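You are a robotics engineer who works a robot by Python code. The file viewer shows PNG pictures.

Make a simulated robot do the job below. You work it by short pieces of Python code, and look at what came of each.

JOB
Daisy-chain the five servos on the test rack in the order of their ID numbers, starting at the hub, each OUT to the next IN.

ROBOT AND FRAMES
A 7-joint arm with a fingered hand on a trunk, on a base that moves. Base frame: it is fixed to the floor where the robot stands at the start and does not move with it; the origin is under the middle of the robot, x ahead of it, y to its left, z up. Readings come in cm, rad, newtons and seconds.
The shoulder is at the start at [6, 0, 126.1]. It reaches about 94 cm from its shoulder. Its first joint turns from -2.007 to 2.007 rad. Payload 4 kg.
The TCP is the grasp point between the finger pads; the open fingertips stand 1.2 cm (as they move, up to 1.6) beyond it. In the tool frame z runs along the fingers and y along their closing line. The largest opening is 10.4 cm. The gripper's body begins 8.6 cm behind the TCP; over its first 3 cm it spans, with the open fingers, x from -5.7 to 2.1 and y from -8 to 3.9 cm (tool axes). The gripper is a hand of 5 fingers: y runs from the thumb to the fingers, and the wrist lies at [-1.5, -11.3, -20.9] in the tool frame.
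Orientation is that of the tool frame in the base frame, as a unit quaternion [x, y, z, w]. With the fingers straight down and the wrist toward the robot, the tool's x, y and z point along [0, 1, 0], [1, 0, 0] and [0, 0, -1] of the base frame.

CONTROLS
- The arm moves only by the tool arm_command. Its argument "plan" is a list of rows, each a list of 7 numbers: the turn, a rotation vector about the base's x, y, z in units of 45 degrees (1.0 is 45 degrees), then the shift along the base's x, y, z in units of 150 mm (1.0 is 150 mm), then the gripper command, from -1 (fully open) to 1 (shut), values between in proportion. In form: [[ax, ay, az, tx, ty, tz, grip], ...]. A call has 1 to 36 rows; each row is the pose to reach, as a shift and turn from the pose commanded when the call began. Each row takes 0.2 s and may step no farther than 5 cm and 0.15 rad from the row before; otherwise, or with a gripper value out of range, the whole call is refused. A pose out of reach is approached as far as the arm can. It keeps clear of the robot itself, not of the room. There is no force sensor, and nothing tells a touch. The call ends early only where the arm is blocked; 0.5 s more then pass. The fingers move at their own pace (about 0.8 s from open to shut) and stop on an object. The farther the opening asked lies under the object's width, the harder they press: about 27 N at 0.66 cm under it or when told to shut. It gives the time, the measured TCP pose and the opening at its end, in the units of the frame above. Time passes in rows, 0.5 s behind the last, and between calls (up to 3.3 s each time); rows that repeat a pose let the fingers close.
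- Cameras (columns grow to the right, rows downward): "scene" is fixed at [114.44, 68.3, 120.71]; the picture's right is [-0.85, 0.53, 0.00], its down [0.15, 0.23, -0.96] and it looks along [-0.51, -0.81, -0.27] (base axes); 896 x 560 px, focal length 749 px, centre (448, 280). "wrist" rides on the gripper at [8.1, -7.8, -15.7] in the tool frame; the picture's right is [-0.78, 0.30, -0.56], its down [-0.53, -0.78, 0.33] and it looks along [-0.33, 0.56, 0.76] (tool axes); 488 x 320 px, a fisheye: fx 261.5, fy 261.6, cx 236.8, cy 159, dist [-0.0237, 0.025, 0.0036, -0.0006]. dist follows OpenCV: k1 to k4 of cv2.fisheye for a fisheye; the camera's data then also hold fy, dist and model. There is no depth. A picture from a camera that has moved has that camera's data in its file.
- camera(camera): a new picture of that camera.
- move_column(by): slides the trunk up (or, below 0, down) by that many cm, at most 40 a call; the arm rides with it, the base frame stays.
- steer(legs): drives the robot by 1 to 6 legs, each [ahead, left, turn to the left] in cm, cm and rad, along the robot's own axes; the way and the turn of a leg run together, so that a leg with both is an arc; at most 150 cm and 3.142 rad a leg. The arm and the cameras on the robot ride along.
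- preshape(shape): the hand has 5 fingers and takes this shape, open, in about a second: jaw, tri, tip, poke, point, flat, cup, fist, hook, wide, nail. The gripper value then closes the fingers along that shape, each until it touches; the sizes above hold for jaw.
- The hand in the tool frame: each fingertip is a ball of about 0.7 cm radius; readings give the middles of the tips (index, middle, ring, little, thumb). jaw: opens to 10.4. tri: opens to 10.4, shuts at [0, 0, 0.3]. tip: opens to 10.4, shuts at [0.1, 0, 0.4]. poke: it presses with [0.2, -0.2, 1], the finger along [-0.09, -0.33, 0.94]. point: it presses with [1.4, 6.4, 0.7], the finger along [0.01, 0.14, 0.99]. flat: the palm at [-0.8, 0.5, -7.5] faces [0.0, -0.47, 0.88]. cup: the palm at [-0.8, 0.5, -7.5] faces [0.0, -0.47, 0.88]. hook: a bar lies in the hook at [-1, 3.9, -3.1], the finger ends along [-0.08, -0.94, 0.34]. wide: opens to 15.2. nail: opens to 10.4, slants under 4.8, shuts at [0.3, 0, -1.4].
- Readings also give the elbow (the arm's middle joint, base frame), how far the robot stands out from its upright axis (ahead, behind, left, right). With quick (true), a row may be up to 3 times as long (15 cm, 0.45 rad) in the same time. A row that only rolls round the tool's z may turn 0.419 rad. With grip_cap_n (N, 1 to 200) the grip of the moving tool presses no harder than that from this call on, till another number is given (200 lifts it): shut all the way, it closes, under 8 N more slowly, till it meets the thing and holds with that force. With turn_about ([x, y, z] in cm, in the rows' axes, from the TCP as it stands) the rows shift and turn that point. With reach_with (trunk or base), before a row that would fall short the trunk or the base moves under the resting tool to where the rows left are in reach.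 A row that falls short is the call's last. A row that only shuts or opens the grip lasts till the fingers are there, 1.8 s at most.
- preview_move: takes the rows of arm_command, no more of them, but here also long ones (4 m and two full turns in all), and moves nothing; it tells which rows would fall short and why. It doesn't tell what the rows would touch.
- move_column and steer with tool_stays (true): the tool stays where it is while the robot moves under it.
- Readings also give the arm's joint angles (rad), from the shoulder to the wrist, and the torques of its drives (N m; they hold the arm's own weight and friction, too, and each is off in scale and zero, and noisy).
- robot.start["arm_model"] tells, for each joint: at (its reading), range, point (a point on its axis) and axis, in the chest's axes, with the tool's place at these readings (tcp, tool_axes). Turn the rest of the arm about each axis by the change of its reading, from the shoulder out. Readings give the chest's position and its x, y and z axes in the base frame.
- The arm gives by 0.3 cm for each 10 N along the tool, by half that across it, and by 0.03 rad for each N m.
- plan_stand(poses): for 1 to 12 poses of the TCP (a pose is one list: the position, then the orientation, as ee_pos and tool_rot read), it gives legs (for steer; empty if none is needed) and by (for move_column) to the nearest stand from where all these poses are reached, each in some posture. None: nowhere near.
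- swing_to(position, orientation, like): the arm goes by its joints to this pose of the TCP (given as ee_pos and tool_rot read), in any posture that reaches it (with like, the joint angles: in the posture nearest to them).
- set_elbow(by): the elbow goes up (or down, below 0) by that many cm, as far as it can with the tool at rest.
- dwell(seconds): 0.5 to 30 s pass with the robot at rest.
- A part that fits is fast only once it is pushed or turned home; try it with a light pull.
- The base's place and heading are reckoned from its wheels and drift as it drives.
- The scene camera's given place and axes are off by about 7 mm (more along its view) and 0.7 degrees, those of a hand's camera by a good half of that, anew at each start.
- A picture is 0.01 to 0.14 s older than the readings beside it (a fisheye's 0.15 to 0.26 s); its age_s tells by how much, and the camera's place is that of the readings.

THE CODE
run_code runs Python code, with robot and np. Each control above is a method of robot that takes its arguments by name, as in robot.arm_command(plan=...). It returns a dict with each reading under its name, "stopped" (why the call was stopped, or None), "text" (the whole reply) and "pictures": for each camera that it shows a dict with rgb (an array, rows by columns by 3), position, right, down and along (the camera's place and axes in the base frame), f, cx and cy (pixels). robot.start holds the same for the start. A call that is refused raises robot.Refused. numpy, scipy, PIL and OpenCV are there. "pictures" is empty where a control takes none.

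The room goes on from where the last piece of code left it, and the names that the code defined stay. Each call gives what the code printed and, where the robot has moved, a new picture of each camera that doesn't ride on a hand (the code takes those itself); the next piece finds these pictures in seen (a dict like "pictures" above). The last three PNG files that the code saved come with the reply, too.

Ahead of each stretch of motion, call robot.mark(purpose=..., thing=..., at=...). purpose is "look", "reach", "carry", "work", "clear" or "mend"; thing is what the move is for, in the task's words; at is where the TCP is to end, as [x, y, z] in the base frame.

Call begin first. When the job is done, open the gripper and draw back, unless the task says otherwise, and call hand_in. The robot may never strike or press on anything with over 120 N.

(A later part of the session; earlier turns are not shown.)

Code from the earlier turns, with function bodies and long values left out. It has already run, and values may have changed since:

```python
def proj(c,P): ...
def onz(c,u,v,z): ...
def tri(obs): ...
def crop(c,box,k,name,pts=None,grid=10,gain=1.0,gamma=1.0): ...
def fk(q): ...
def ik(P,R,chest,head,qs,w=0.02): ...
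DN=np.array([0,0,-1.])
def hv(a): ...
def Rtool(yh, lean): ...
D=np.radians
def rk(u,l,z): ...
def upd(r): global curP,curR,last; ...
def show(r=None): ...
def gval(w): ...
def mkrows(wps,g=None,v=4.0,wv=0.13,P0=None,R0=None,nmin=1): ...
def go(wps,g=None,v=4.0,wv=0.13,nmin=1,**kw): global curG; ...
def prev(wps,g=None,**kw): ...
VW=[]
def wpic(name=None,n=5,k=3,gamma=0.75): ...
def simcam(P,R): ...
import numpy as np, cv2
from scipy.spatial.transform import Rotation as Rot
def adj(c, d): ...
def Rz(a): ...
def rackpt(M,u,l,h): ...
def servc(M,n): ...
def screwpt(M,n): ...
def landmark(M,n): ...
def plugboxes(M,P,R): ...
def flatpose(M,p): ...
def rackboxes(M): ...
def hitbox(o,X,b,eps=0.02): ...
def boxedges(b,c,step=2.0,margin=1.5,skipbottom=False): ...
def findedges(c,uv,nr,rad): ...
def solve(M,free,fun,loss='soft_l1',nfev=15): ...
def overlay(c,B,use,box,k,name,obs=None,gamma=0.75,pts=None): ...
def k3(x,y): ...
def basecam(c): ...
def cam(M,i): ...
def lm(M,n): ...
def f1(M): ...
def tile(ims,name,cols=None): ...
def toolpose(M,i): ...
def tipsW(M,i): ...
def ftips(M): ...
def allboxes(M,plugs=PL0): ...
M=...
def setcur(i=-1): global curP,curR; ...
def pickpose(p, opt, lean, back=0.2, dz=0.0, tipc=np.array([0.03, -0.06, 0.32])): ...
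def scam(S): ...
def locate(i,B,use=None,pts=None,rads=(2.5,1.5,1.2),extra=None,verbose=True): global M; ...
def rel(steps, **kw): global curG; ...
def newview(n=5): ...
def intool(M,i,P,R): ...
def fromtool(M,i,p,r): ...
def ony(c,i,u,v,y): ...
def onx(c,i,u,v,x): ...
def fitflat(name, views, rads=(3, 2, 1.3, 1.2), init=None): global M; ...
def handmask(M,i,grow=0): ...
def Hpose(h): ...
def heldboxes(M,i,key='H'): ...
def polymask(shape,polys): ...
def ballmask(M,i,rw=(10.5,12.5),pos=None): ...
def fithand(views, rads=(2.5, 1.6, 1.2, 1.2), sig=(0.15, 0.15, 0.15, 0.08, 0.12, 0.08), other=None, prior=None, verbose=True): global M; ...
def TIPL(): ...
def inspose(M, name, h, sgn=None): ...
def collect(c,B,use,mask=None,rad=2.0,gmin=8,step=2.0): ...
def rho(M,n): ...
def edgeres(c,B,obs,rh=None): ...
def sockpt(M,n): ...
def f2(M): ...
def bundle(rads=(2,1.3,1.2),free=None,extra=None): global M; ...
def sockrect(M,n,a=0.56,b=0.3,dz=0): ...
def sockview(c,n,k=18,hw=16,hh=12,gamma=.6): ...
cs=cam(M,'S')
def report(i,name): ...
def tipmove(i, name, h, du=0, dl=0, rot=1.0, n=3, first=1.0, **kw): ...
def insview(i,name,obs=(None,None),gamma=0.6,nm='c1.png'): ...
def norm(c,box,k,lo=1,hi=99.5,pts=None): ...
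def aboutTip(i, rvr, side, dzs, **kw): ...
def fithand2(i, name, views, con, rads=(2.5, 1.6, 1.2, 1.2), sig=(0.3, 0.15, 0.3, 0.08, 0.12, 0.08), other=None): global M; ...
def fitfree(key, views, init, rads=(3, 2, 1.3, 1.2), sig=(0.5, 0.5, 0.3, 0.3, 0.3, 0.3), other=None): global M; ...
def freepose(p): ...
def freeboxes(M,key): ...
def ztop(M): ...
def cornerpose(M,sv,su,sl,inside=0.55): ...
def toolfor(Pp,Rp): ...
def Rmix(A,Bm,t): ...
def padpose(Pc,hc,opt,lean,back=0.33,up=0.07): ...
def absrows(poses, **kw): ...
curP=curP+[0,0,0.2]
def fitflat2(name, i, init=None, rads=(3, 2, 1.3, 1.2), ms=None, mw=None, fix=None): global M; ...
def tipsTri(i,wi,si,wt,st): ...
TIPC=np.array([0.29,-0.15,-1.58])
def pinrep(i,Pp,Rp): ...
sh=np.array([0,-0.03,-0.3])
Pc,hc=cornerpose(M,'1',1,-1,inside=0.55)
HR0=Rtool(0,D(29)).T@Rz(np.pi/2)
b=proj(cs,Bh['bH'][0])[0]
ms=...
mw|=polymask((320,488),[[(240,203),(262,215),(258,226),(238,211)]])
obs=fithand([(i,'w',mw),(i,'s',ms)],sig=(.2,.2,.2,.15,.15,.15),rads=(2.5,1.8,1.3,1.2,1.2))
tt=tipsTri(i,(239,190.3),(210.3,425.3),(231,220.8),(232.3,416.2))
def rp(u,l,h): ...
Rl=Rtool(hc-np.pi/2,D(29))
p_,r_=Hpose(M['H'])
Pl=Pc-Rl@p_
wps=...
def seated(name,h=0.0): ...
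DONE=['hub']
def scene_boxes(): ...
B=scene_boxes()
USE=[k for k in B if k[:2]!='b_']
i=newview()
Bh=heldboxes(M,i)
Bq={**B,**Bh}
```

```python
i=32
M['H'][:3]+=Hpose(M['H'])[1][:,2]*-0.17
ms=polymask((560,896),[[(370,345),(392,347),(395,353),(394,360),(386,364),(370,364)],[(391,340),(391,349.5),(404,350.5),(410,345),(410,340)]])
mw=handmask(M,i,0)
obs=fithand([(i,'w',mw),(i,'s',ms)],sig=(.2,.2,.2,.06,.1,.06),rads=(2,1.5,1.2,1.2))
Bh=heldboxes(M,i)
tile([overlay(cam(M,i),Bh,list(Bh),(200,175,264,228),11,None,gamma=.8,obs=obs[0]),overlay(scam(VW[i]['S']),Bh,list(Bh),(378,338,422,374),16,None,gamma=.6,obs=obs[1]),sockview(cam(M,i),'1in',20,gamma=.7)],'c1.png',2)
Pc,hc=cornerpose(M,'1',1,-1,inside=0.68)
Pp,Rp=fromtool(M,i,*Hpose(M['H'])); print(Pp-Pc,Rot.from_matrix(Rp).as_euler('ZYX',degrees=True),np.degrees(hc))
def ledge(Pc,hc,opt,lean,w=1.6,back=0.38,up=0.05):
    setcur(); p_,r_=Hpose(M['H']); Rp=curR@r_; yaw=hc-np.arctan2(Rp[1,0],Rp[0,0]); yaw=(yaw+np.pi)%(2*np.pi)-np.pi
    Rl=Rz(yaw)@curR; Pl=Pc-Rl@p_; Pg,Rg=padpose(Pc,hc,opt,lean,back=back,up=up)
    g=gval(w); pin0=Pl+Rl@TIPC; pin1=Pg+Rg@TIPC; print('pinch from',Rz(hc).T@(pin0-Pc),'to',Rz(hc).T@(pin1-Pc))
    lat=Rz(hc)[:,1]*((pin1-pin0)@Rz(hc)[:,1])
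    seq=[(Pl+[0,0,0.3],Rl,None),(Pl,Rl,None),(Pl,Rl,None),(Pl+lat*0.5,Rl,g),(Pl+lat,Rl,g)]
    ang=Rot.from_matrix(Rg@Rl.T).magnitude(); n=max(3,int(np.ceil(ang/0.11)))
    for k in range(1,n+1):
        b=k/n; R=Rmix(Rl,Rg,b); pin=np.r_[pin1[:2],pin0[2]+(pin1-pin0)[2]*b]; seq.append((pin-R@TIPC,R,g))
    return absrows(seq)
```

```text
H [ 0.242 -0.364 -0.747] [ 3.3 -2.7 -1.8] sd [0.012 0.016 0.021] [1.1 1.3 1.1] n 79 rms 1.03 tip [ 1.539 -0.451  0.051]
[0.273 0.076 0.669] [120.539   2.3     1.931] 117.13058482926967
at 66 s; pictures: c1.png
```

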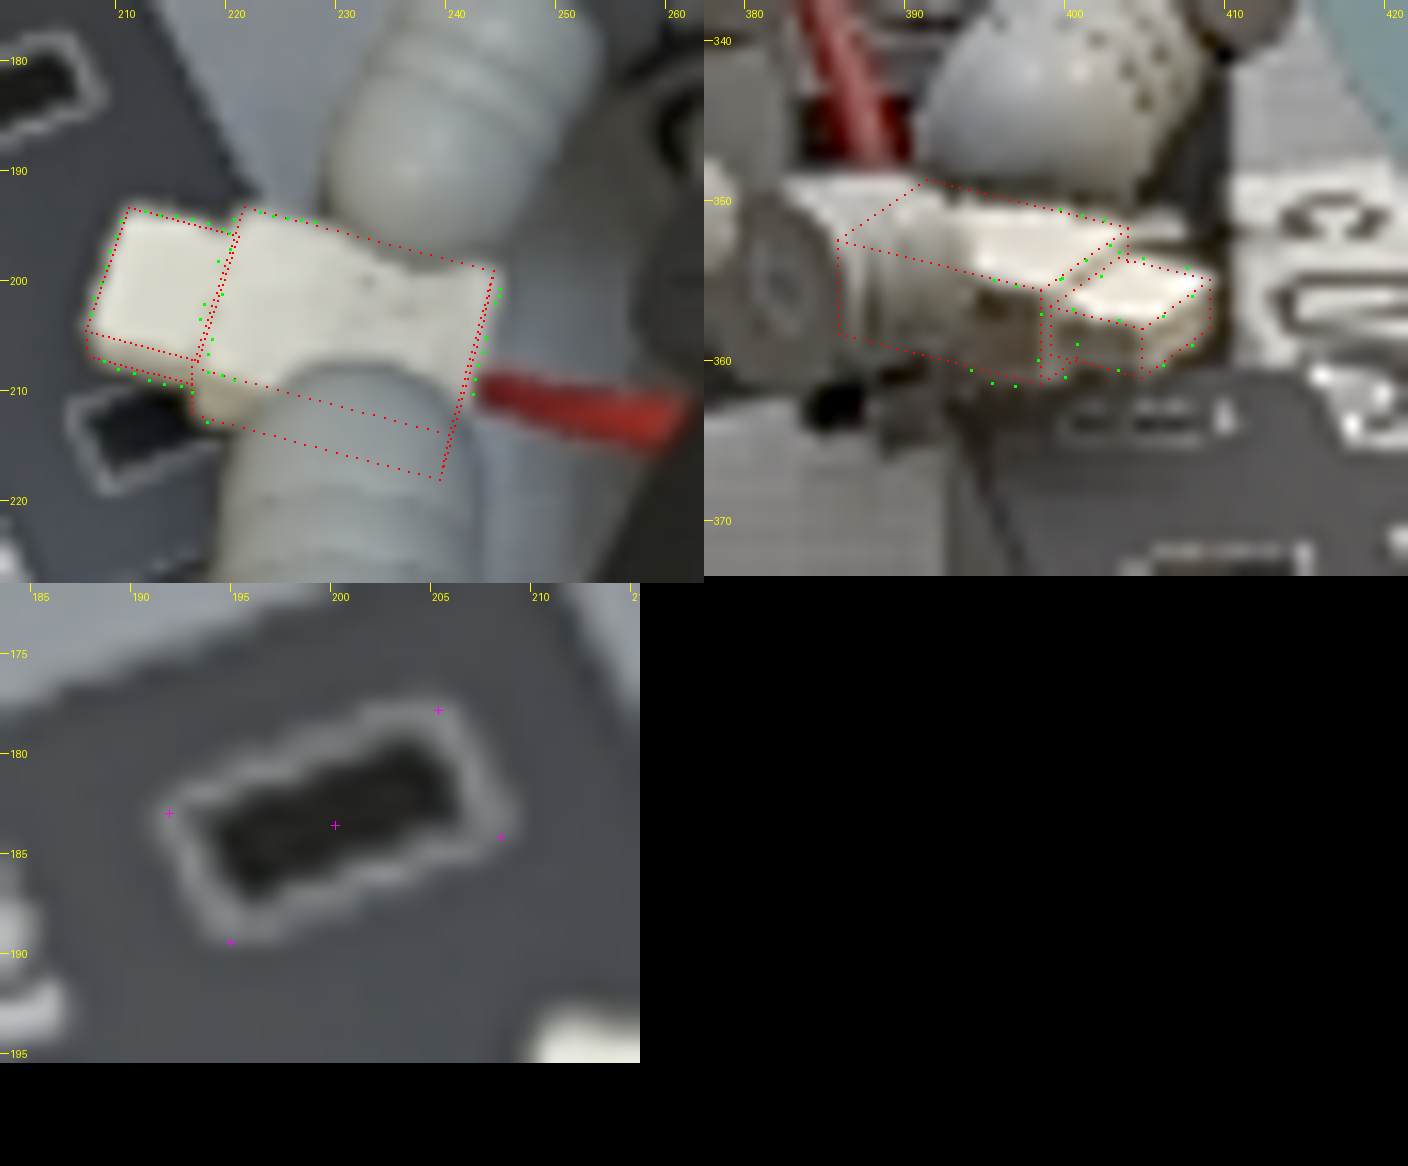

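```python
ledge(Pc,hc,'B',D(30))
i=newview(); ob=locate(i,B,USE)
Bc=dict(zip(('bF','nF'),plugboxes(M,Pc,Rz(hc))))
tile([overlay(cam(M,i),{**B,**Bc},['s1','bF','nF'],(190,160,280,240),8,None,gamma=0.7,pts=proj(cam(M,i),tipsW(M,i))),
overlay(scam(VW[i]['S']),Bc,list(Bc),(370,335,426,385),13,None,gamma=0.55,pts=proj(cs,tipsW(M,i)))],'c1.png')
```

```text
pinch from [-0.377 -0.191  0.75 ] to [-0.38  0.    0.05]
t 68.7 stopped None pos [78.7, 0.01, 87.43] rot [0.505, 0.824, 0.132, -0.221] w 1.71 tips [0.33, 1.67, -1.38] [0.3, -1.6, -1.52]
  q [0.939, 1.534, 0.85, 1.496, -0.204, 0.412, -0.869] tau [-1.21, -18.02, 7.86, -0.73, 0.38, 0.09, -0.06] elbow [50.58, -28.27, 127.96] chest [24.17, -0.02, 126.47]
view 33 n 218 rms 0.68 corr [ 0.004 -0.019  0.028  0.    -0.003  0.   ] tool [78.71   0.093 87.416]
at 69 s; pictures: scene, c1.png
```

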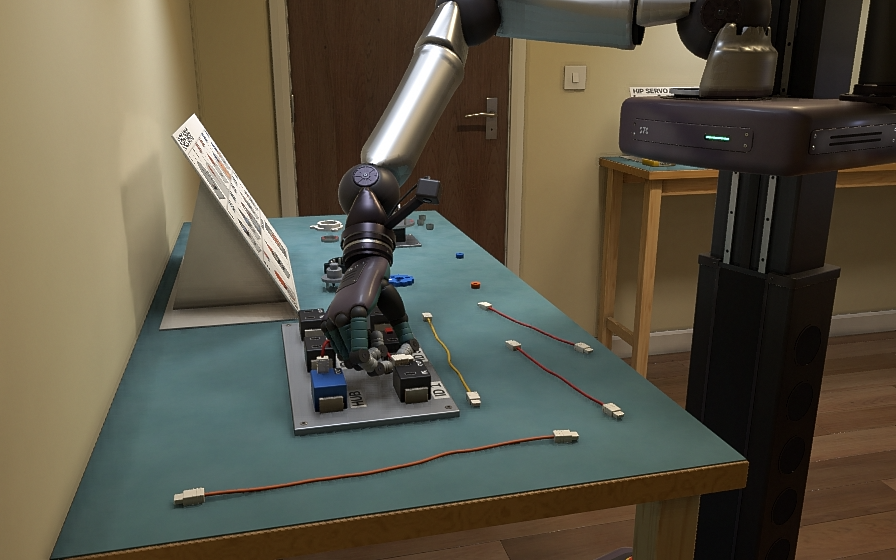

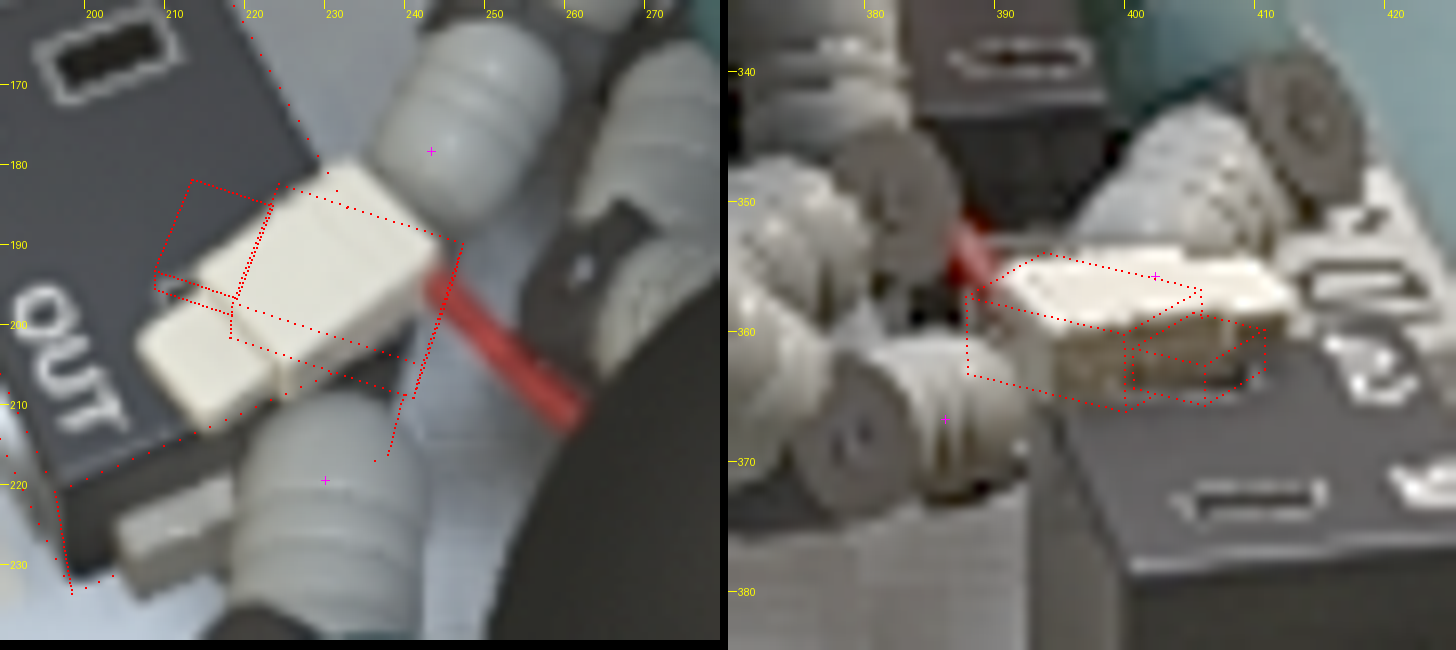

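```python
i=33
q=onz(cam(M,i),228,194,ztop(M)+0.7); print(q)
obs=fitfree('F',[(cam(M,i),handmask(M,i,0)),(scam(VW[i]['S']),polymask((560,896),[[(370,358),(389,359),(394,366),(394,375),(370,375)]]))],np.r_[q[0],q[1],ztop(M)+0.35,hc+D(55),0,0],other={'s1':B['s1']},rads=(3,2,1.3,1.2),sig=(.3,.3,.1,.2,.05,.05))
Bf=freeboxes(M,'F')
tile([overlay(cam(M,i),Bf,list(Bf),(198,170,258,220),12,None,obs=obs[0],gamma=0.8),overlay(scam(VW[i]['S']),Bf,list(Bf),(380,342,420,375),18,None,obs=obs[1],gamma=0.6)],'c1.png',2)
def torack(P): return Rz(M['rack'][2]).T@(np.array(P)-rackpt(M,0,0,0))
Pf,Rf=freepose(M['F']); print(torack(Pf),np.degrees(M['F'][3]-M['rack'][2]),'corner',servc(M,'1')[0]+M['serv'][0]/2,servc(M,'1')[1]-M['serv'][1]/2)
pinrep(i,Pf,Rf)
crop(VW[i]['S'],(300,270,440,400),9,'c2.png',gamma=.55)
```

```text
[78.516  0.189 89.373]
F [78.621  0.165 89.126] [175.    1.4   6. ] sd [0.009 0.006 0.009] [0.4 0.7 0.6] n 136 rms 1.05
[-3.492  8.794  4.022] 192.89112190125138 corner -2.8011896049705385 8.182632525478152
pinch in plug frame [-0.253  0.57  -0.263] y axis [-0.847 -0.53   0.031]
at 69 s; pictures: c1.png, c2.png
```

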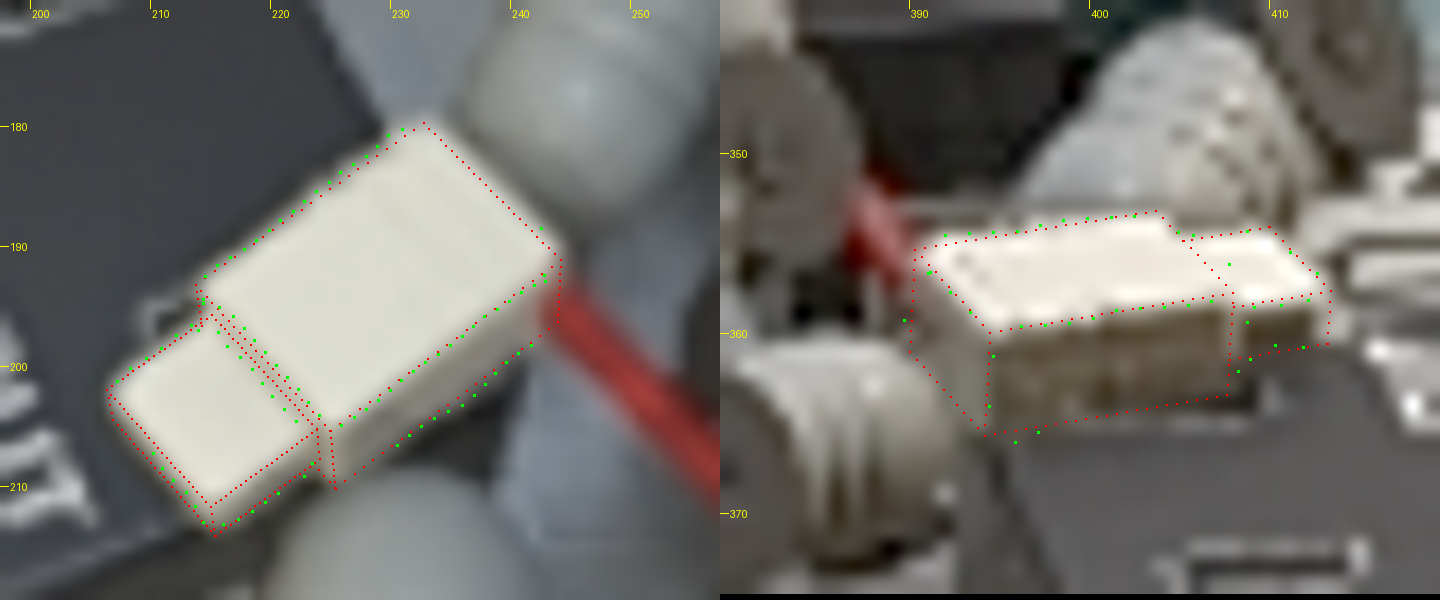

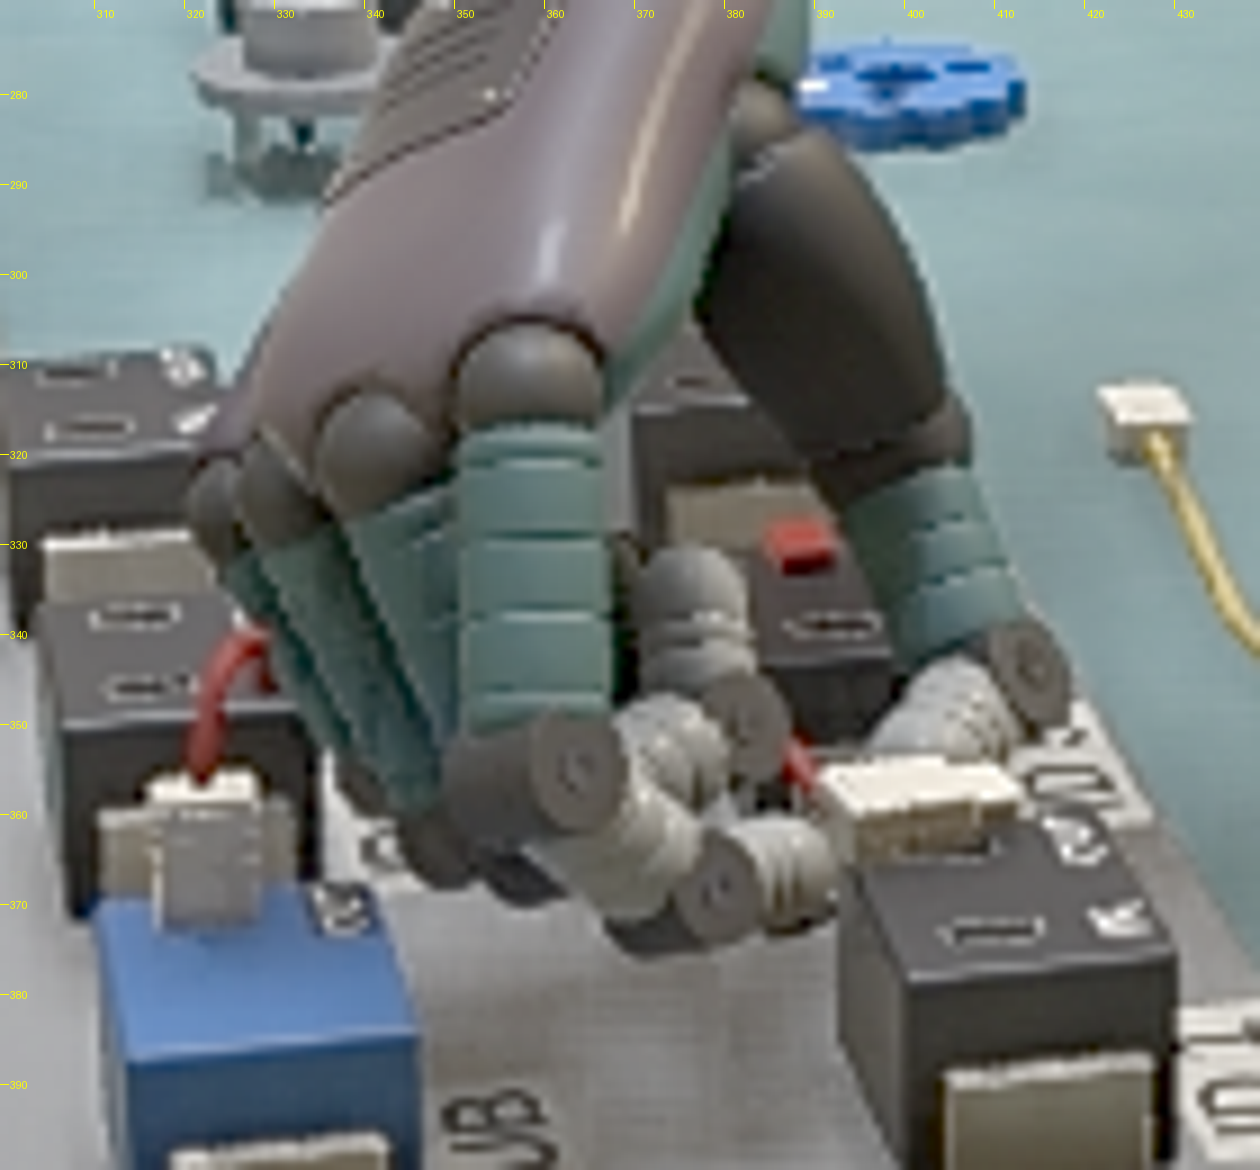

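```python
setcur(); hF=M['F'][3]
robot.mark(purpose="mend",thing="second plug of the hub cable (swivelled on the corner)",at=[float(x) for x in Pf])
def rolled(h,opt,lean,roll):
    R=Rtool(h-np.pi/2,lean) if opt=='B' else Rtool(h+np.pi/2,-lean)
    ax=np.cross(R[:,1],[0,0,1.]); return Rot.from_rotvec(ax*roll).as_matrix()@R   # roll>0: index side up
Rg=rolled(hF,'B',D(30),D(12)); print(Rg[:,1])
pin=np.r_[(Pf-0.33*hv(hF)+0.08*hv(hF+np.pi/2))[:2],ztop(M)+0.55]; pin0=curP+curR@TIPC
g=gval(2.4); seq=[(curP+[0,0,0.5],curR,g)]
n=10
for k in range(1,n+1):
    a=k/n; R=Rmix(curR,Rg,a); q=pin0+(pin-pin0)*min(1,a*1.5); q[2]=ztop(M)+(1.15 if a<0.85 else 0.95); seq.append((q-R@TIPC,R,g))
seq+=[(pin+[0,0,0.2]-Rg@TIPC,Rg,g),(pin-Rg@TIPC,Rg,g)]
absrows(seq)
i=newview(); ob=locate(i,B,USE)
tile([overlay(cam(M,i),{**B,**Bf},['s1','bF','nF'],(190,160,280,240),8,None,gamma=0.7,pts=proj(cam(M,i),tipsW(M,i))),
overlay(scam(VW[i]['S']),Bf,list(Bf),(370,335,426,385),13,None,gamma=0.55,pts=proj(cs,tipsW(M,i)))],'c1.png')
pinrep(i,Pf,Rz(hF))
```

```text
[0.085 0.974 0.208]
t 71.7 stopped None pos [78.45, 0.55, 87.77] rot [0.015, 0.96, 0.116, -0.254] w 2.49 tips [0.27, 2.03, -1.4] [0.26, -1.9, -1.47]
  q [0.595, 1.758, 1.016, 0.752, -0.339, 1.504, -1.52] tau [-0.9, -20.96, 4.99, -1.69, 0.85, 0.46, -0.13] elbow [58.55, -19.54, 119.48] chest [24.19, 0.08, 126.02]
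view 34 n 209 rms 0.61 corr [-0.032 -0.034 -0.074  0.    -0.002 -0.002] tool [78.434  0.55  87.806]
pinch in plug frame [-0.321  0.103  0.126] y axis [-0.    -0.977  0.213]
at 73 s; pictures: scene, c1.png
```

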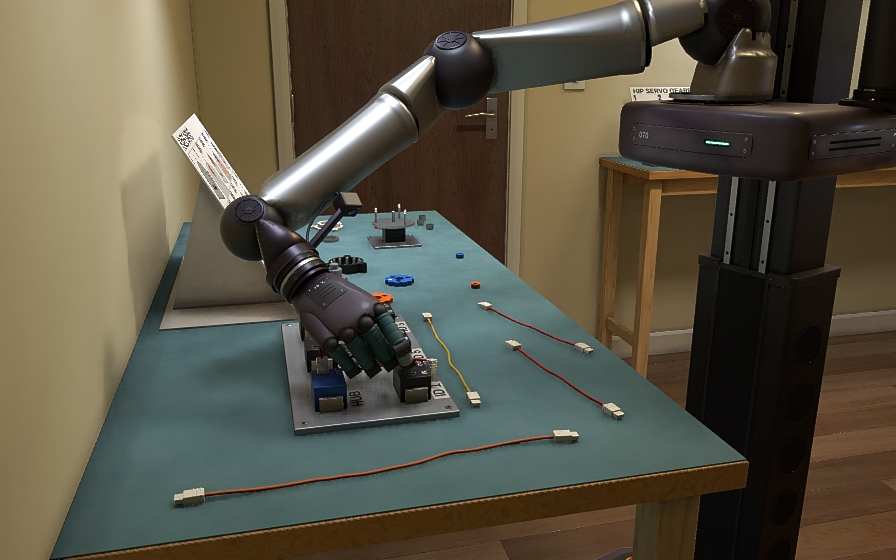

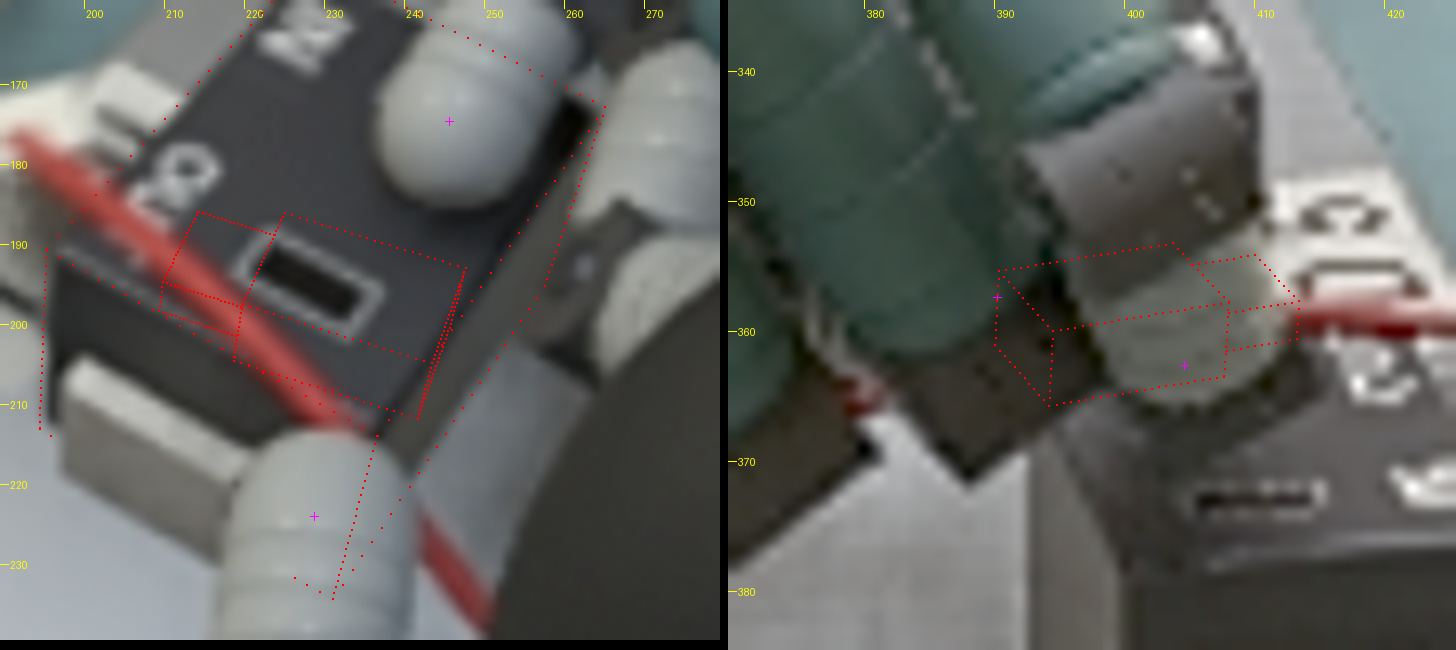

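```python
import inspect
from PIL import Image
im1=crop(VW[34],(130,110,290,240),6,None,gamma=0.8)
im2=crop(scam(VW[34]['S']),(370,310,530,420),6,None,gamma=0.8)
im1.save('a.png'); im2.save('b.png')
Image.fromarray(scam(VW[34]['S'])['rgb'].astype(np.uint8)).save('c.png')
```

```text
at 73 s; pictures: a.png, b.png, c.png
```

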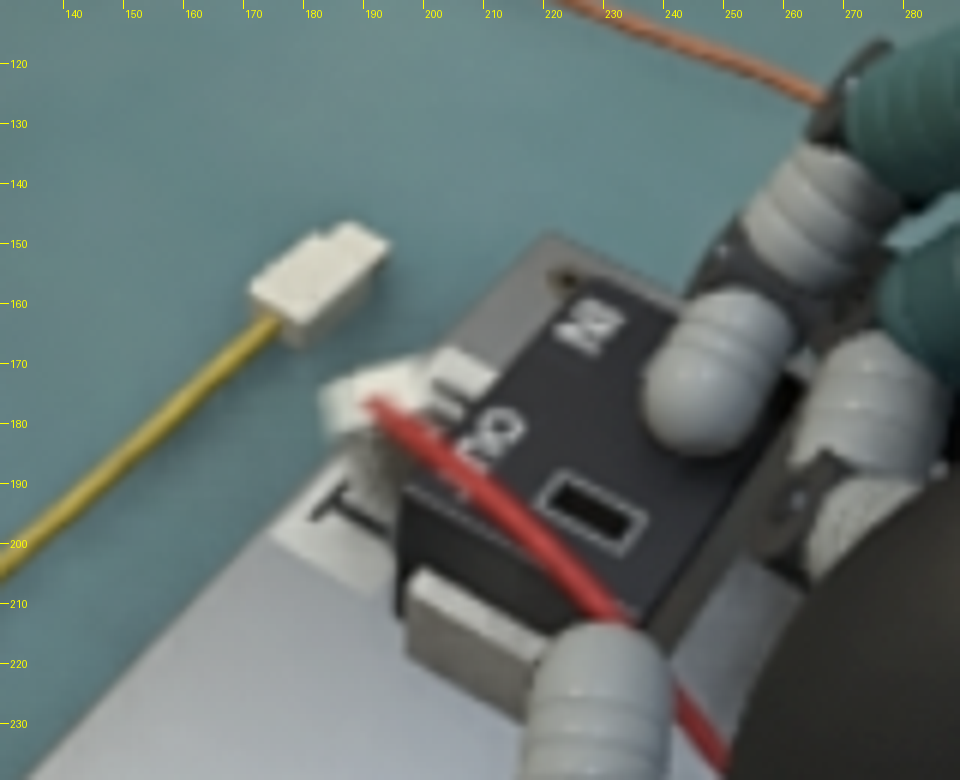

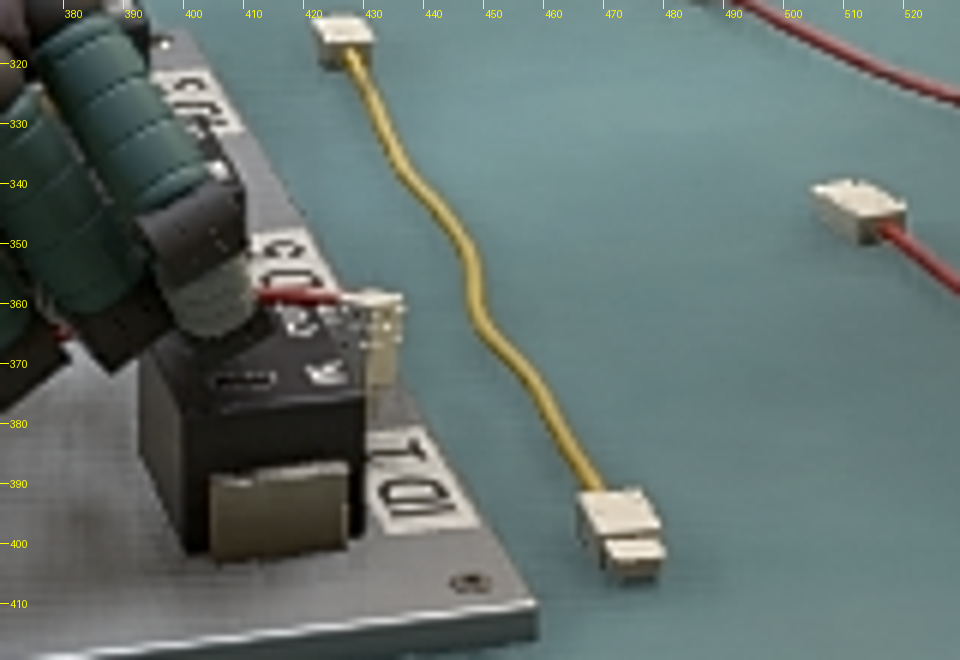

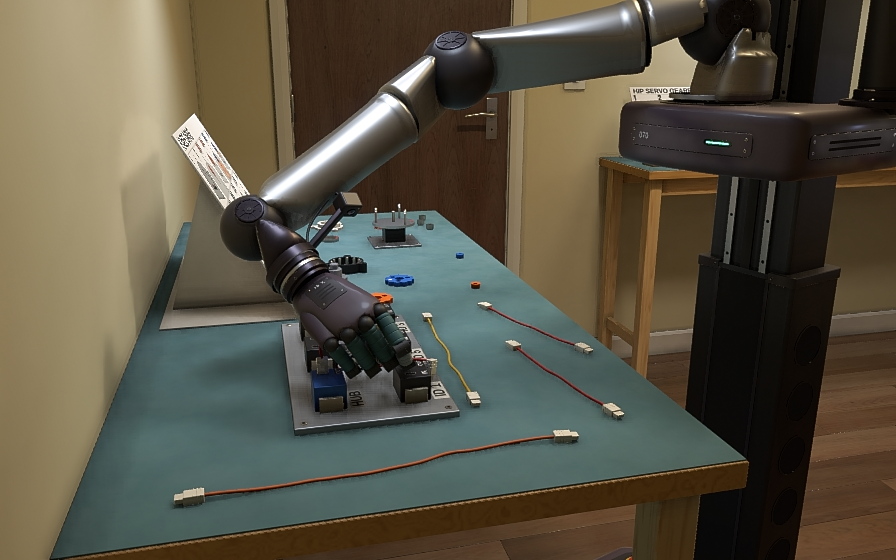

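```python
B=scene_boxes()
ob=locate(34,B,USE)
cw=cam(M,34); c2=scam(VW[34]['S'])
im1=crop(cw,(172,158,222,208),14,None,gamma=0.9,grid=5)
im2=crop(c2,(415,348,450,383),20,None,gamma=0.8,grid=5)
tile([im1,im2],'a.png')
```

```text
view 34 n 208 rms 0.62 corr [-0.034 -0.033 -0.072  0.    -0.002 -0.002] tool [78.433  0.55  87.805]
(obs)
at 73 s; pictures: a.png
```

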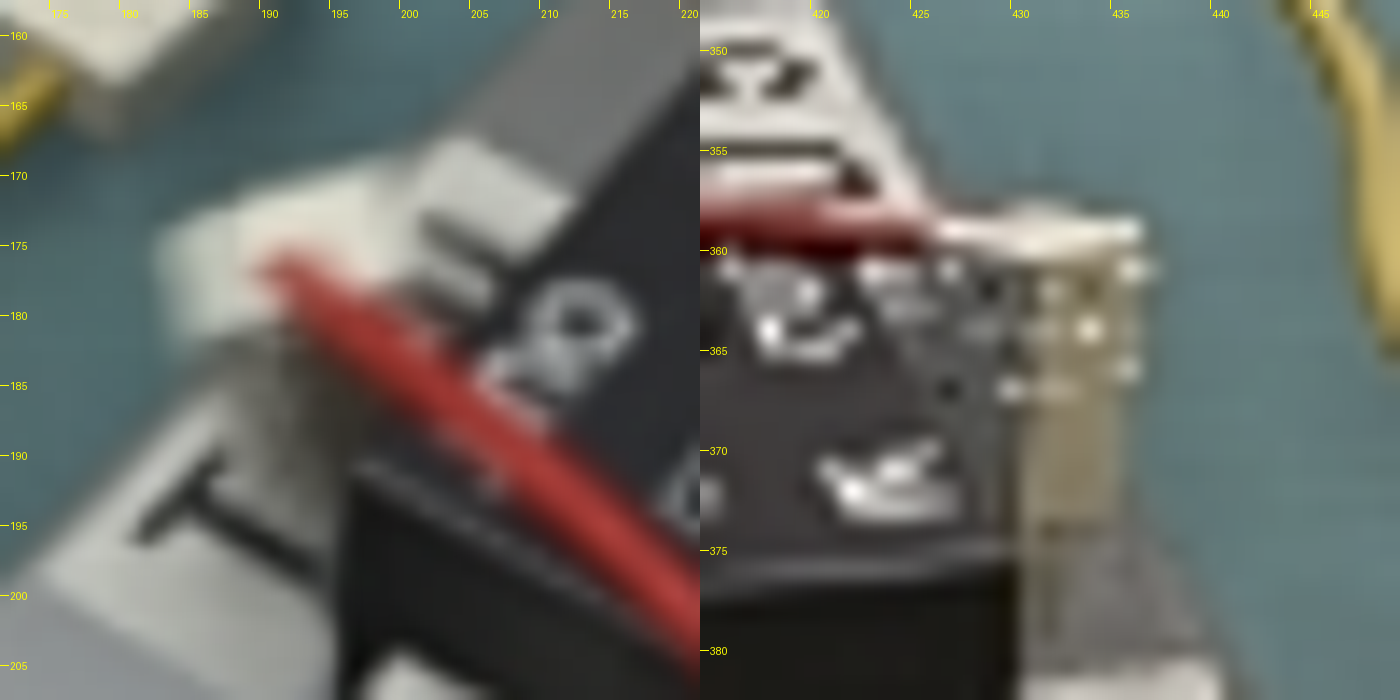

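```python
i=newview(5); print(i)
ob=locate(i,B,USE)
cw=cam(M,i); c2=scam(VW[i]['S'])
im1=crop(cw,(172,158,222,208),14,None,gamma=0.9,grid=5)
im2=crop(c2,(415,348,450,383),20,None,gamma=0.8,grid=5)
tile([im1,im2],'a.png')
crop(cw,(100,80,400,320),3.5,'b.png',gamma=0.85,grid=20)
```

```text
35
view 35 n 206 rms 0.7 corr [-0.03  -0.049 -0.085 -0.    -0.001 -0.002] tool [78.454  0.545 87.82 ]
at 73 s; pictures: a.png, b.png
```

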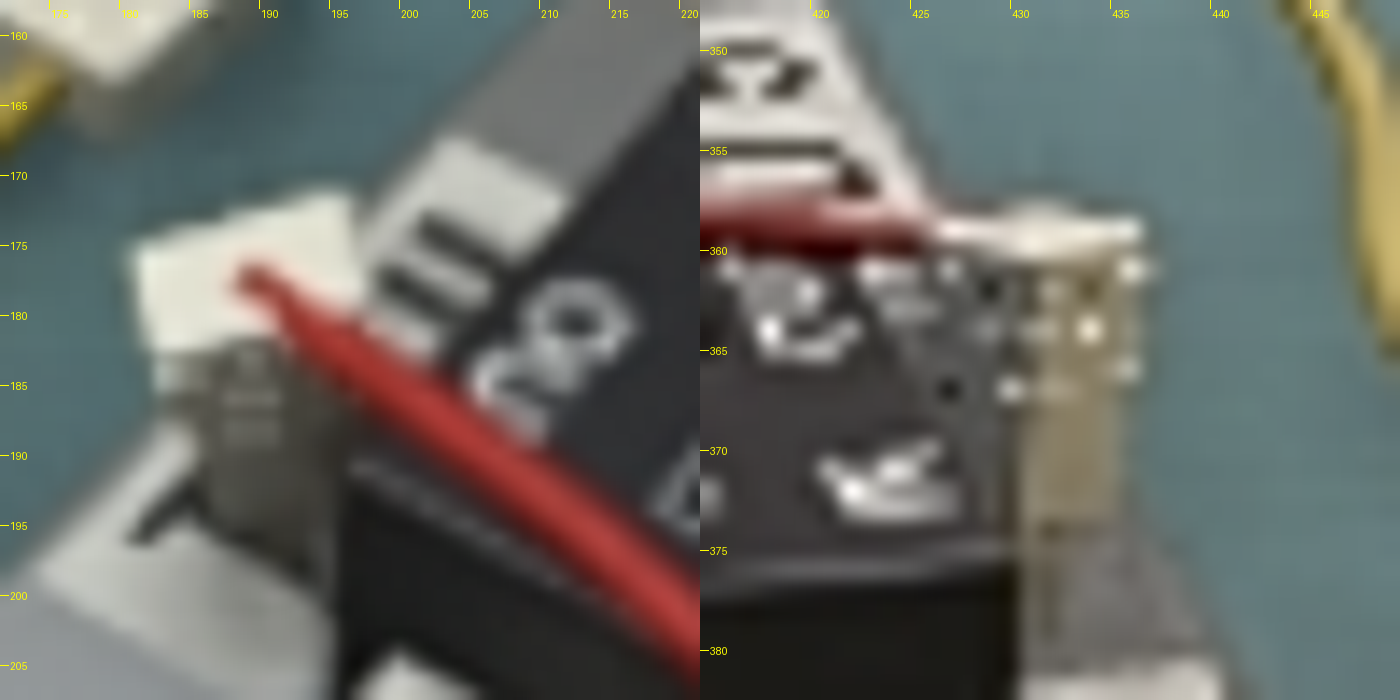

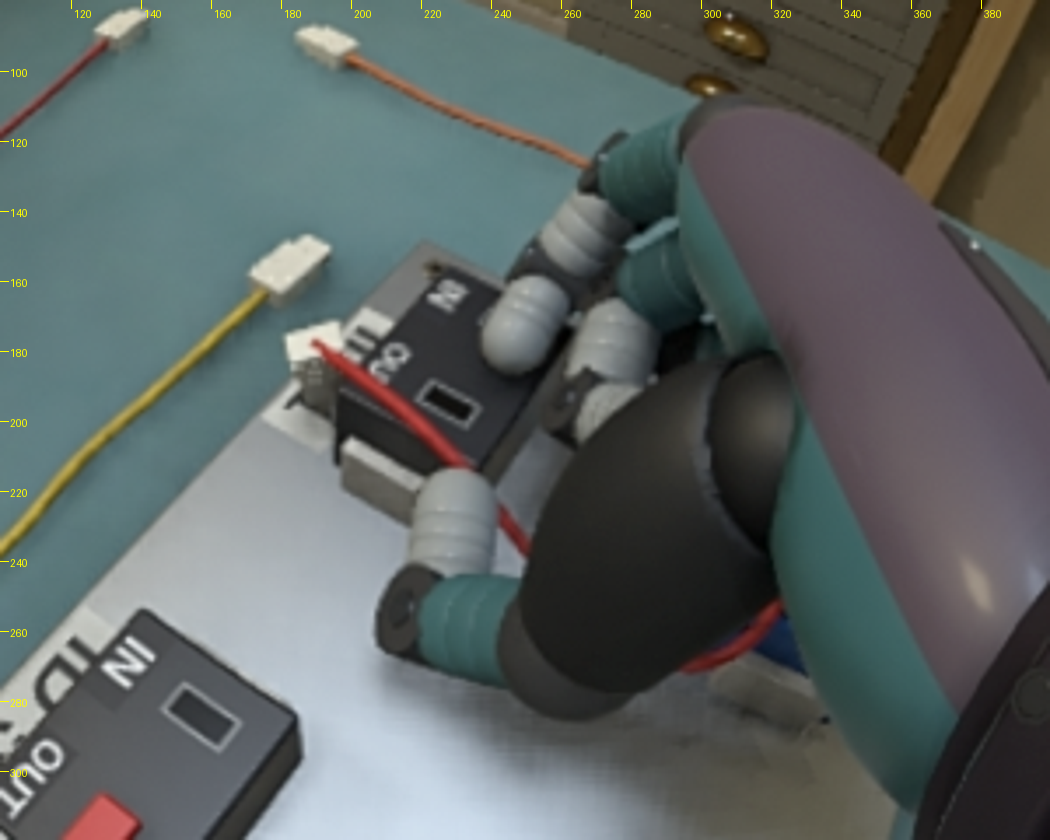

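```python
X,res=tri([(cw,189.2,177.0),(c2,431.2,358.7)]); print(X,torack(X),res)
cs4=[onz(cw,u,v,X[2]) for u,v in [(181,175),(196,171),(197.8,179),(182.7,183)]]
for c_ in cs4: print(torack(c_))
wd=(cs4[1]-cs4[0]+cs4[2]-cs4[3]); wd/=np.linalg.norm(wd); print('wide dir world',np.degrees(np.arctan2(wd[1],wd[0])),'rack',np.degrees(np.arctan2(wd[1],wd[0])-M['rack'][2]))
print(servc(M,'1') if True else '', M['serv'])
```

```text
[75.174  1.286 88.85 ] [-7.116  8.803  3.746] [array([-0.,  0.]), array([-0.1,  0. ])]
[-7.699  8.594  3.746]
[-7.056  9.577  3.746]
[-6.507  9.023  3.746]
[-7.149  8.071  3.746]
wide dir world 38.52135143305133 rack 56.39076660378167
(np.float64(-4.473645447925656), np.float64(10.480475585550545)) [3.345 4.596 2.872]
at 73 s; pictures: none, as the robot has not moved
```

```python
for k in range(len(VW)):
    t=VW[k]['tips']; print(k,t[0].round(2),t[4].round(2),'gap',round(float(np.linalg.norm(t[0]-t[4])-1.4),2), 'mid',t[1].round(1),'ring',t[2].round(1),'lit',t[3].round(1))
setcur(35)
Rg=Rtool(M['rack'][2]+D(66),0.0); Pg=np.array([75.17,1.29,92.6])
prev([(curP+[0,0,1.2],curR),(Pg,Rg)])
```

```text
0 [0.1  5.83 0.23] [ 0.   -6.    0.18] gap 10.43 mid [-1.  -0.4 -4.7] ring [-2.4 -0.7 -5.5] lit [-3.5 -0.8 -6.1]
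1 [0.05 3.21 0.44] [-0.04 -3.29  0.28] gap 5.1 mid [-1.  -0.4 -4.7] ring [-2.4 -0.7 -5.5] lit [-3.6 -0.8 -6.2]
2 [-0.08  2.39  0.28] [ 0.03 -2.69  0.28] gap 3.68 mid [-1.  -0.4 -4.7] ring [-2.4 -0.7 -5.5] lit [-3.7 -0.8 -6.1]
3 [-0.08  2.39  0.28] [ 0.03 -2.69  0.28] gap 3.68 mid [-1.  -0.4 -4.7] ring [-2.4 -0.7 -5.5] lit [-3.7 -0.8 -6.1]
4 [-0.03  1.86  0.39] [ 0.14 -1.88  0.22] gap 2.35 mid [-1.  -0.4 -4.7] ring [-2.4 -0.7 -5.5] lit [-3.7 -0.8 -6.2]
5 [0.15 1.18 0.42] [ 0.08 -1.42  0.29] gap 1.2 mid [-1.  -0.4 -4.7] ring [-2.4 -0.7 -5.5] lit [-3.7 -0.8 -6.2]
6 [0.2  0.36 0.3 ] [ 0.1  -0.72  0.21] gap -0.31 mid [-0.9 -0.4 -4.9] ring [-2.5 -0.7 -5.9] lit [-3.6 -0.8 -6.4]
7 [ 0.33  1.6  -1.44] [ 0.16 -1.81 -1.6 ] gap 2.02 mid [-0.9 -0.4 -4.8] ring [-2.5 -0.7 -5.6] lit [-3.6 -0.7 -6.2]
8 [ 0.17  1.82 -1.45] [ 0.25 -1.79 -1.45] gap 2.21 mid [-0.9 -0.4 -4.6] ring [-2.4 -0.8 -5.4] lit [-3.7 -0.8 -6.2]
9 [ 0.37  1.   -1.27] [ 0.22 -1.35 -1.47] gap 0.96 mid [-0.9 -0.4 -4.6] ring [-2.4 -0.8 -5.4] lit [-3.7 -0.8 -6.2]
10 [ 0.37  1.   -1.27] [ 0.29 -1.31 -1.49] gap 0.92 mid [-0.9 -0.3 -5.4] ring [-2.5 -0.7 -6. ] lit [-3.5 -0.7 -6.7]
11 [ 0.42  0.9  -1.26] [ 0.29 -1.31 -1.49] gap 0.83 mid [-0.9 -0.4 -5.4] ring [-2.5 -0.5 -6.1] lit [-3.5 -0.7 -6.7]
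12 [ 0.42  0.9  -1.26] [ 0.29 -1.31 -1.49] gap 0.83 mid [-0.9 -0.4 -5.4] ring [-2.5 -0.5 -6.1] lit [-3.5 -0.7 -6.7]
13 [ 0.38  0.94 -1.4 ] [ 0.29 -1.31 -1.49] gap 0.85 mid [-0.9 -0.4 -5.4] ring [-2.5 -0.5 -6.1] lit [-3.5 -0.7 -6.7]
14 [ 0.38  0.94 -1.4 ] [ 0.18 -1.28 -1.48] gap 0.83 mid [-0.9 -0.4 -5.4] ring [-2.5 -0.5 -6.1] lit [-3.5 -0.7 -6.7]
15 [ 0.38  0.94 -1.4 ] [ 0.3  -1.32 -1.45] gap 0.86 mid [-0.9 -0.4 -5.4] ring [-2.5 -0.5 -6.1] lit [-3.5 -0.7 -6.7]
16 [ 0.29  0.91 -1.34] [ 0.18 -1.29 -1.47] gap 0.81 mid [-0.8 -0.4 -5.4] ring [-2.5 -0.5 -6.1] lit [-3.5 -0.7 -6.7]
17 [ 0.41  0.86 -1.3 ] [ 0.36 -1.29 -1.52] gap 0.76 mid [-0.8 -0.4 -5.4] ring [-2.5 -0.6 -6.1] lit [-3.5 -0.7 -6.7]
18 [ 0.34  1.56 -1.26] [ 0.2  -1.71 -1.48] gap 1.88 mid [-0.9 -0.4 -4.8] ring [-2.5 -0.7 -5.6] lit [-3.6 -0.7 -6.2]
19 [ 0.35  1.03 -1.41] [ 0.31 -1.33 -1.7 ] gap 0.98 mid [-0.8 -0.3 -5. ] ring [-2.5 -0.6 -6. ] lit [-3.7 -0.7 -6.5]
20 [ 0.24  0.93 -1.29] [ 0.13 -1.19 -1.63] gap 0.75 mid [-0.8 -0.3 -5.6] ring [-2.6 -0.4 -6.2] lit [-3.6 -0.7 -6.8]
21 [ 0.37  0.9  -1.37] [ 0.24 -1.21 -1.6 ] gap 0.73 mid [-0.8 -0.2 -5.9] ring [-2.6 -0.4 -6.6] lit [-3.7 -0.5 -7. ]
22 [ 0.37  0.9  -1.37] [ 0.24 -1.21 -1.6 ] gap 0.73 mid [-0.8 -0.2 -5.9] ring [-2.6 -0.4 -6.6] lit [-3.7 -0.5 -7. ]
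23 [ 0.3   0.94 -1.29] [ 0.18 -1.1  -1.56] gap 0.66 mid [-0.8 -0.2 -5.9] ring [-2.6 -0.4 -6.6] lit [-3.7 -0.5 -7. ]
24 [ 0.3   0.94 -1.29] [ 0.18 -1.1  -1.56] gap 0.66 mid [-0.8 -0.2 -5.9] ring [-2.6 -0.4 -6.6] lit [-3.7 -0.5 -7. ]
25 [ 0.3   0.94 -1.29] [ 0.18 -1.1  -1.56] gap 0.66 mid [-0.8 -0.2 -5.9] ring [-2.6 -0.4 -6.6] lit [-3.7 -0.5 -7. ]
26 [ 0.3   0.94 -1.29] [ 0.22 -1.09 -1.71] gap 0.67 mid [-0.8 -0.2 -5.9] ring [-2.6 -0.4 -6.6] lit [-3.7 -0.5 -7. ]
27 [ 0.3   0.94 -1.29] [ 0.39 -1.18 -1.56] gap 0.74 mid [-0.8 -0.2 -5.9] ring [-2.6 -0.4 -6.6] lit [-3.7 -0.5 -7. ]
28 [ 0.29  2.03 -1.26] [ 0.19 -2.02 -1.57] gap 2.66 mid [-0.9 -0.4 -4.7] ring [-2.5 -0.8 -5.4] lit [-3.7 -0.7 -6.1]
29 [ 0.29  2.03 -1.26] [ 0.19 -2.02 -1.57] gap 2.66 mid [-0.9 -0.4 -4.7] ring [-2.5 -0.8 -5.4] lit [-3.7 -0.7 -6.1]
30 [ 0.37  1.19 -1.36] [ 0.3  -1.68 -1.55] gap 1.48 mid [-0.9 -0.4 -4.7] ring [-2.5 -0.8 -5.4] lit [-3.7 -0.7 -6.1]
31 [ 0.39  0.66 -1.32] [ 0.31 -1.66 -1.47] gap 0.93 mid [-0.9 -0.3 -5.3] ring [-2.5 -0.6 -6.1] lit [-3.6 -0.7 -6.7]
32 [ 0.39  0.71 -1.24] [ 0.29 -1.5  -1.49] gap 0.83 mid [-0.8 -0.3 -5.5] ring [-2.5 -0.5 -6.2] lit [-3.6 -0.7 -6.7]
33 [ 0.33  1.67 -1.38] [ 0.3  -1.6  -1.52] gap 1.87 mid [-0.9 -0.4 -4.8] ring [-2.4 -0.7 -5.5] lit [-3.5 -0.8 -6.2]
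34 [ 0.27  2.03 -1.4 ] [ 0.26 -1.9  -1.47] gap 2.53 mid [-0.9 -0.4 -4.8] ring [-2.4 -0.7 -5.5] lit [-3.5 -0.8 -6.2]
35 [ 0.27  2.03 -1.4 ] [ 0.26 -1.9  -1.47] gap 2.53 mid [-0.9 -0.4 -4.8] ring [-2.4 -0.7 -5.5] lit [-3.5 -0.8 -6.2]
8 every row is in reach
fingertips at the last pose, as now bent (base frame): [[76.3, 2.7, 93.9], [75.6, 0.3, 97.3], [76.6, -1.0, 98.0], [77.3, -1.8, 98.7], [73.6, -0.1, 94.0]]
at 73 s; pictures: scene
```

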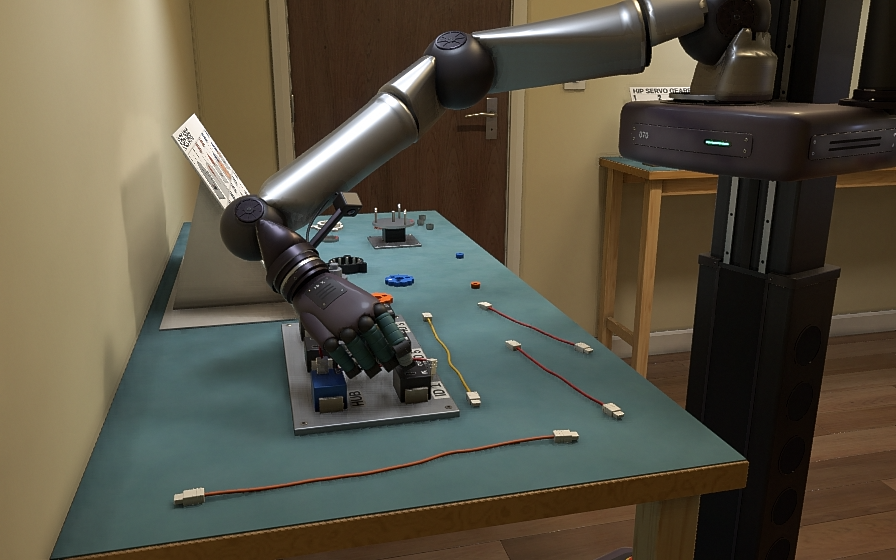

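```python
robot.mark(purpose='mend',thing='second plug of the hub cable, hanging at servo ID 1',at=[75.2,1.3,92.6])
r=go([(curP+[0,0,1.2],curR,2.0),(Pg,Rg)])
r=robot.preshape(shape='tip'); upd(r); curG=-1.0; print(r['text'][:600])
i=newview(3); i=newview(5); print(i)
ob=locate(i,B,USE)
cw=cam(M,i); c2=scam(VW[i]['S'])
crop(cw,(100,60,400,320),3.5,'b.png',gamma=0.85,grid=20)
crop(c2,(290,290,500,440),5,'a.png',gamma=0.8,grid=10)
```

```text
t 74.9 stopped None pos [75.21, 1.13, 92.53] rot [0.356, 0.934, 0.001, 0.001] w 2.48 tips [0.21, 1.85, -1.43] [0.26, -1.9, -1.47]
  q [0.824, 1.152, 0.744, 1.876, -0.429, 0.087, -0.939] tau [-0.72, -16.79, 5.59, -1.34, 0.04, -0.57, -0.07] elbow [51.78, -23.26, 140.24] chest [24.14, 0.09, 126.02]
  rows 8 err [ 0.04 -0.16 -0.07] [ 0.07 -0.15  0.14]
clock: 75.8
ee_pos: [75.21, 1.14, 92.52]
tool_rot: [0.355, 0.935, -0.001, 0.001]
gripper_width: 9.79
shape: tip
fingertips: [[-0.04, 5.83, 0.39], [-0.89, -0.45, -4.75], [-2.45, -0.74, -5.48], [-3.53, -0.82, -6.23], [0.22, -5.73, 0.22]]
joint angles: [0.824, 1.152, 0.744, 1.874, -0.429, 0.089, -0.941]
joint torques: [-0.14, -16.66, 5.85, -1.67, 0.12, -0.5, -0.03]
elbow: [51.78, -23.26, 140.24]
trunk travel left (down, up): [-84.0, 15.0]
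robot x, y, heading: [24.02, 0.05, 0.002]
stands out: [57.4, 27.6, 27.6, 31.8]
chest position: [24.14, 0.08, 126.02]
chest axes: [[1.0, -0.0006, -0.0015], [0.00
37
view 37 n 238 rms 0.72 corr [ 0.018 -0.061  0.056 -0.001 -0.001 -0.003] tool [75.209  1.221 92.48 ]
at 76 s; pictures: scene, b.png, a.png
```

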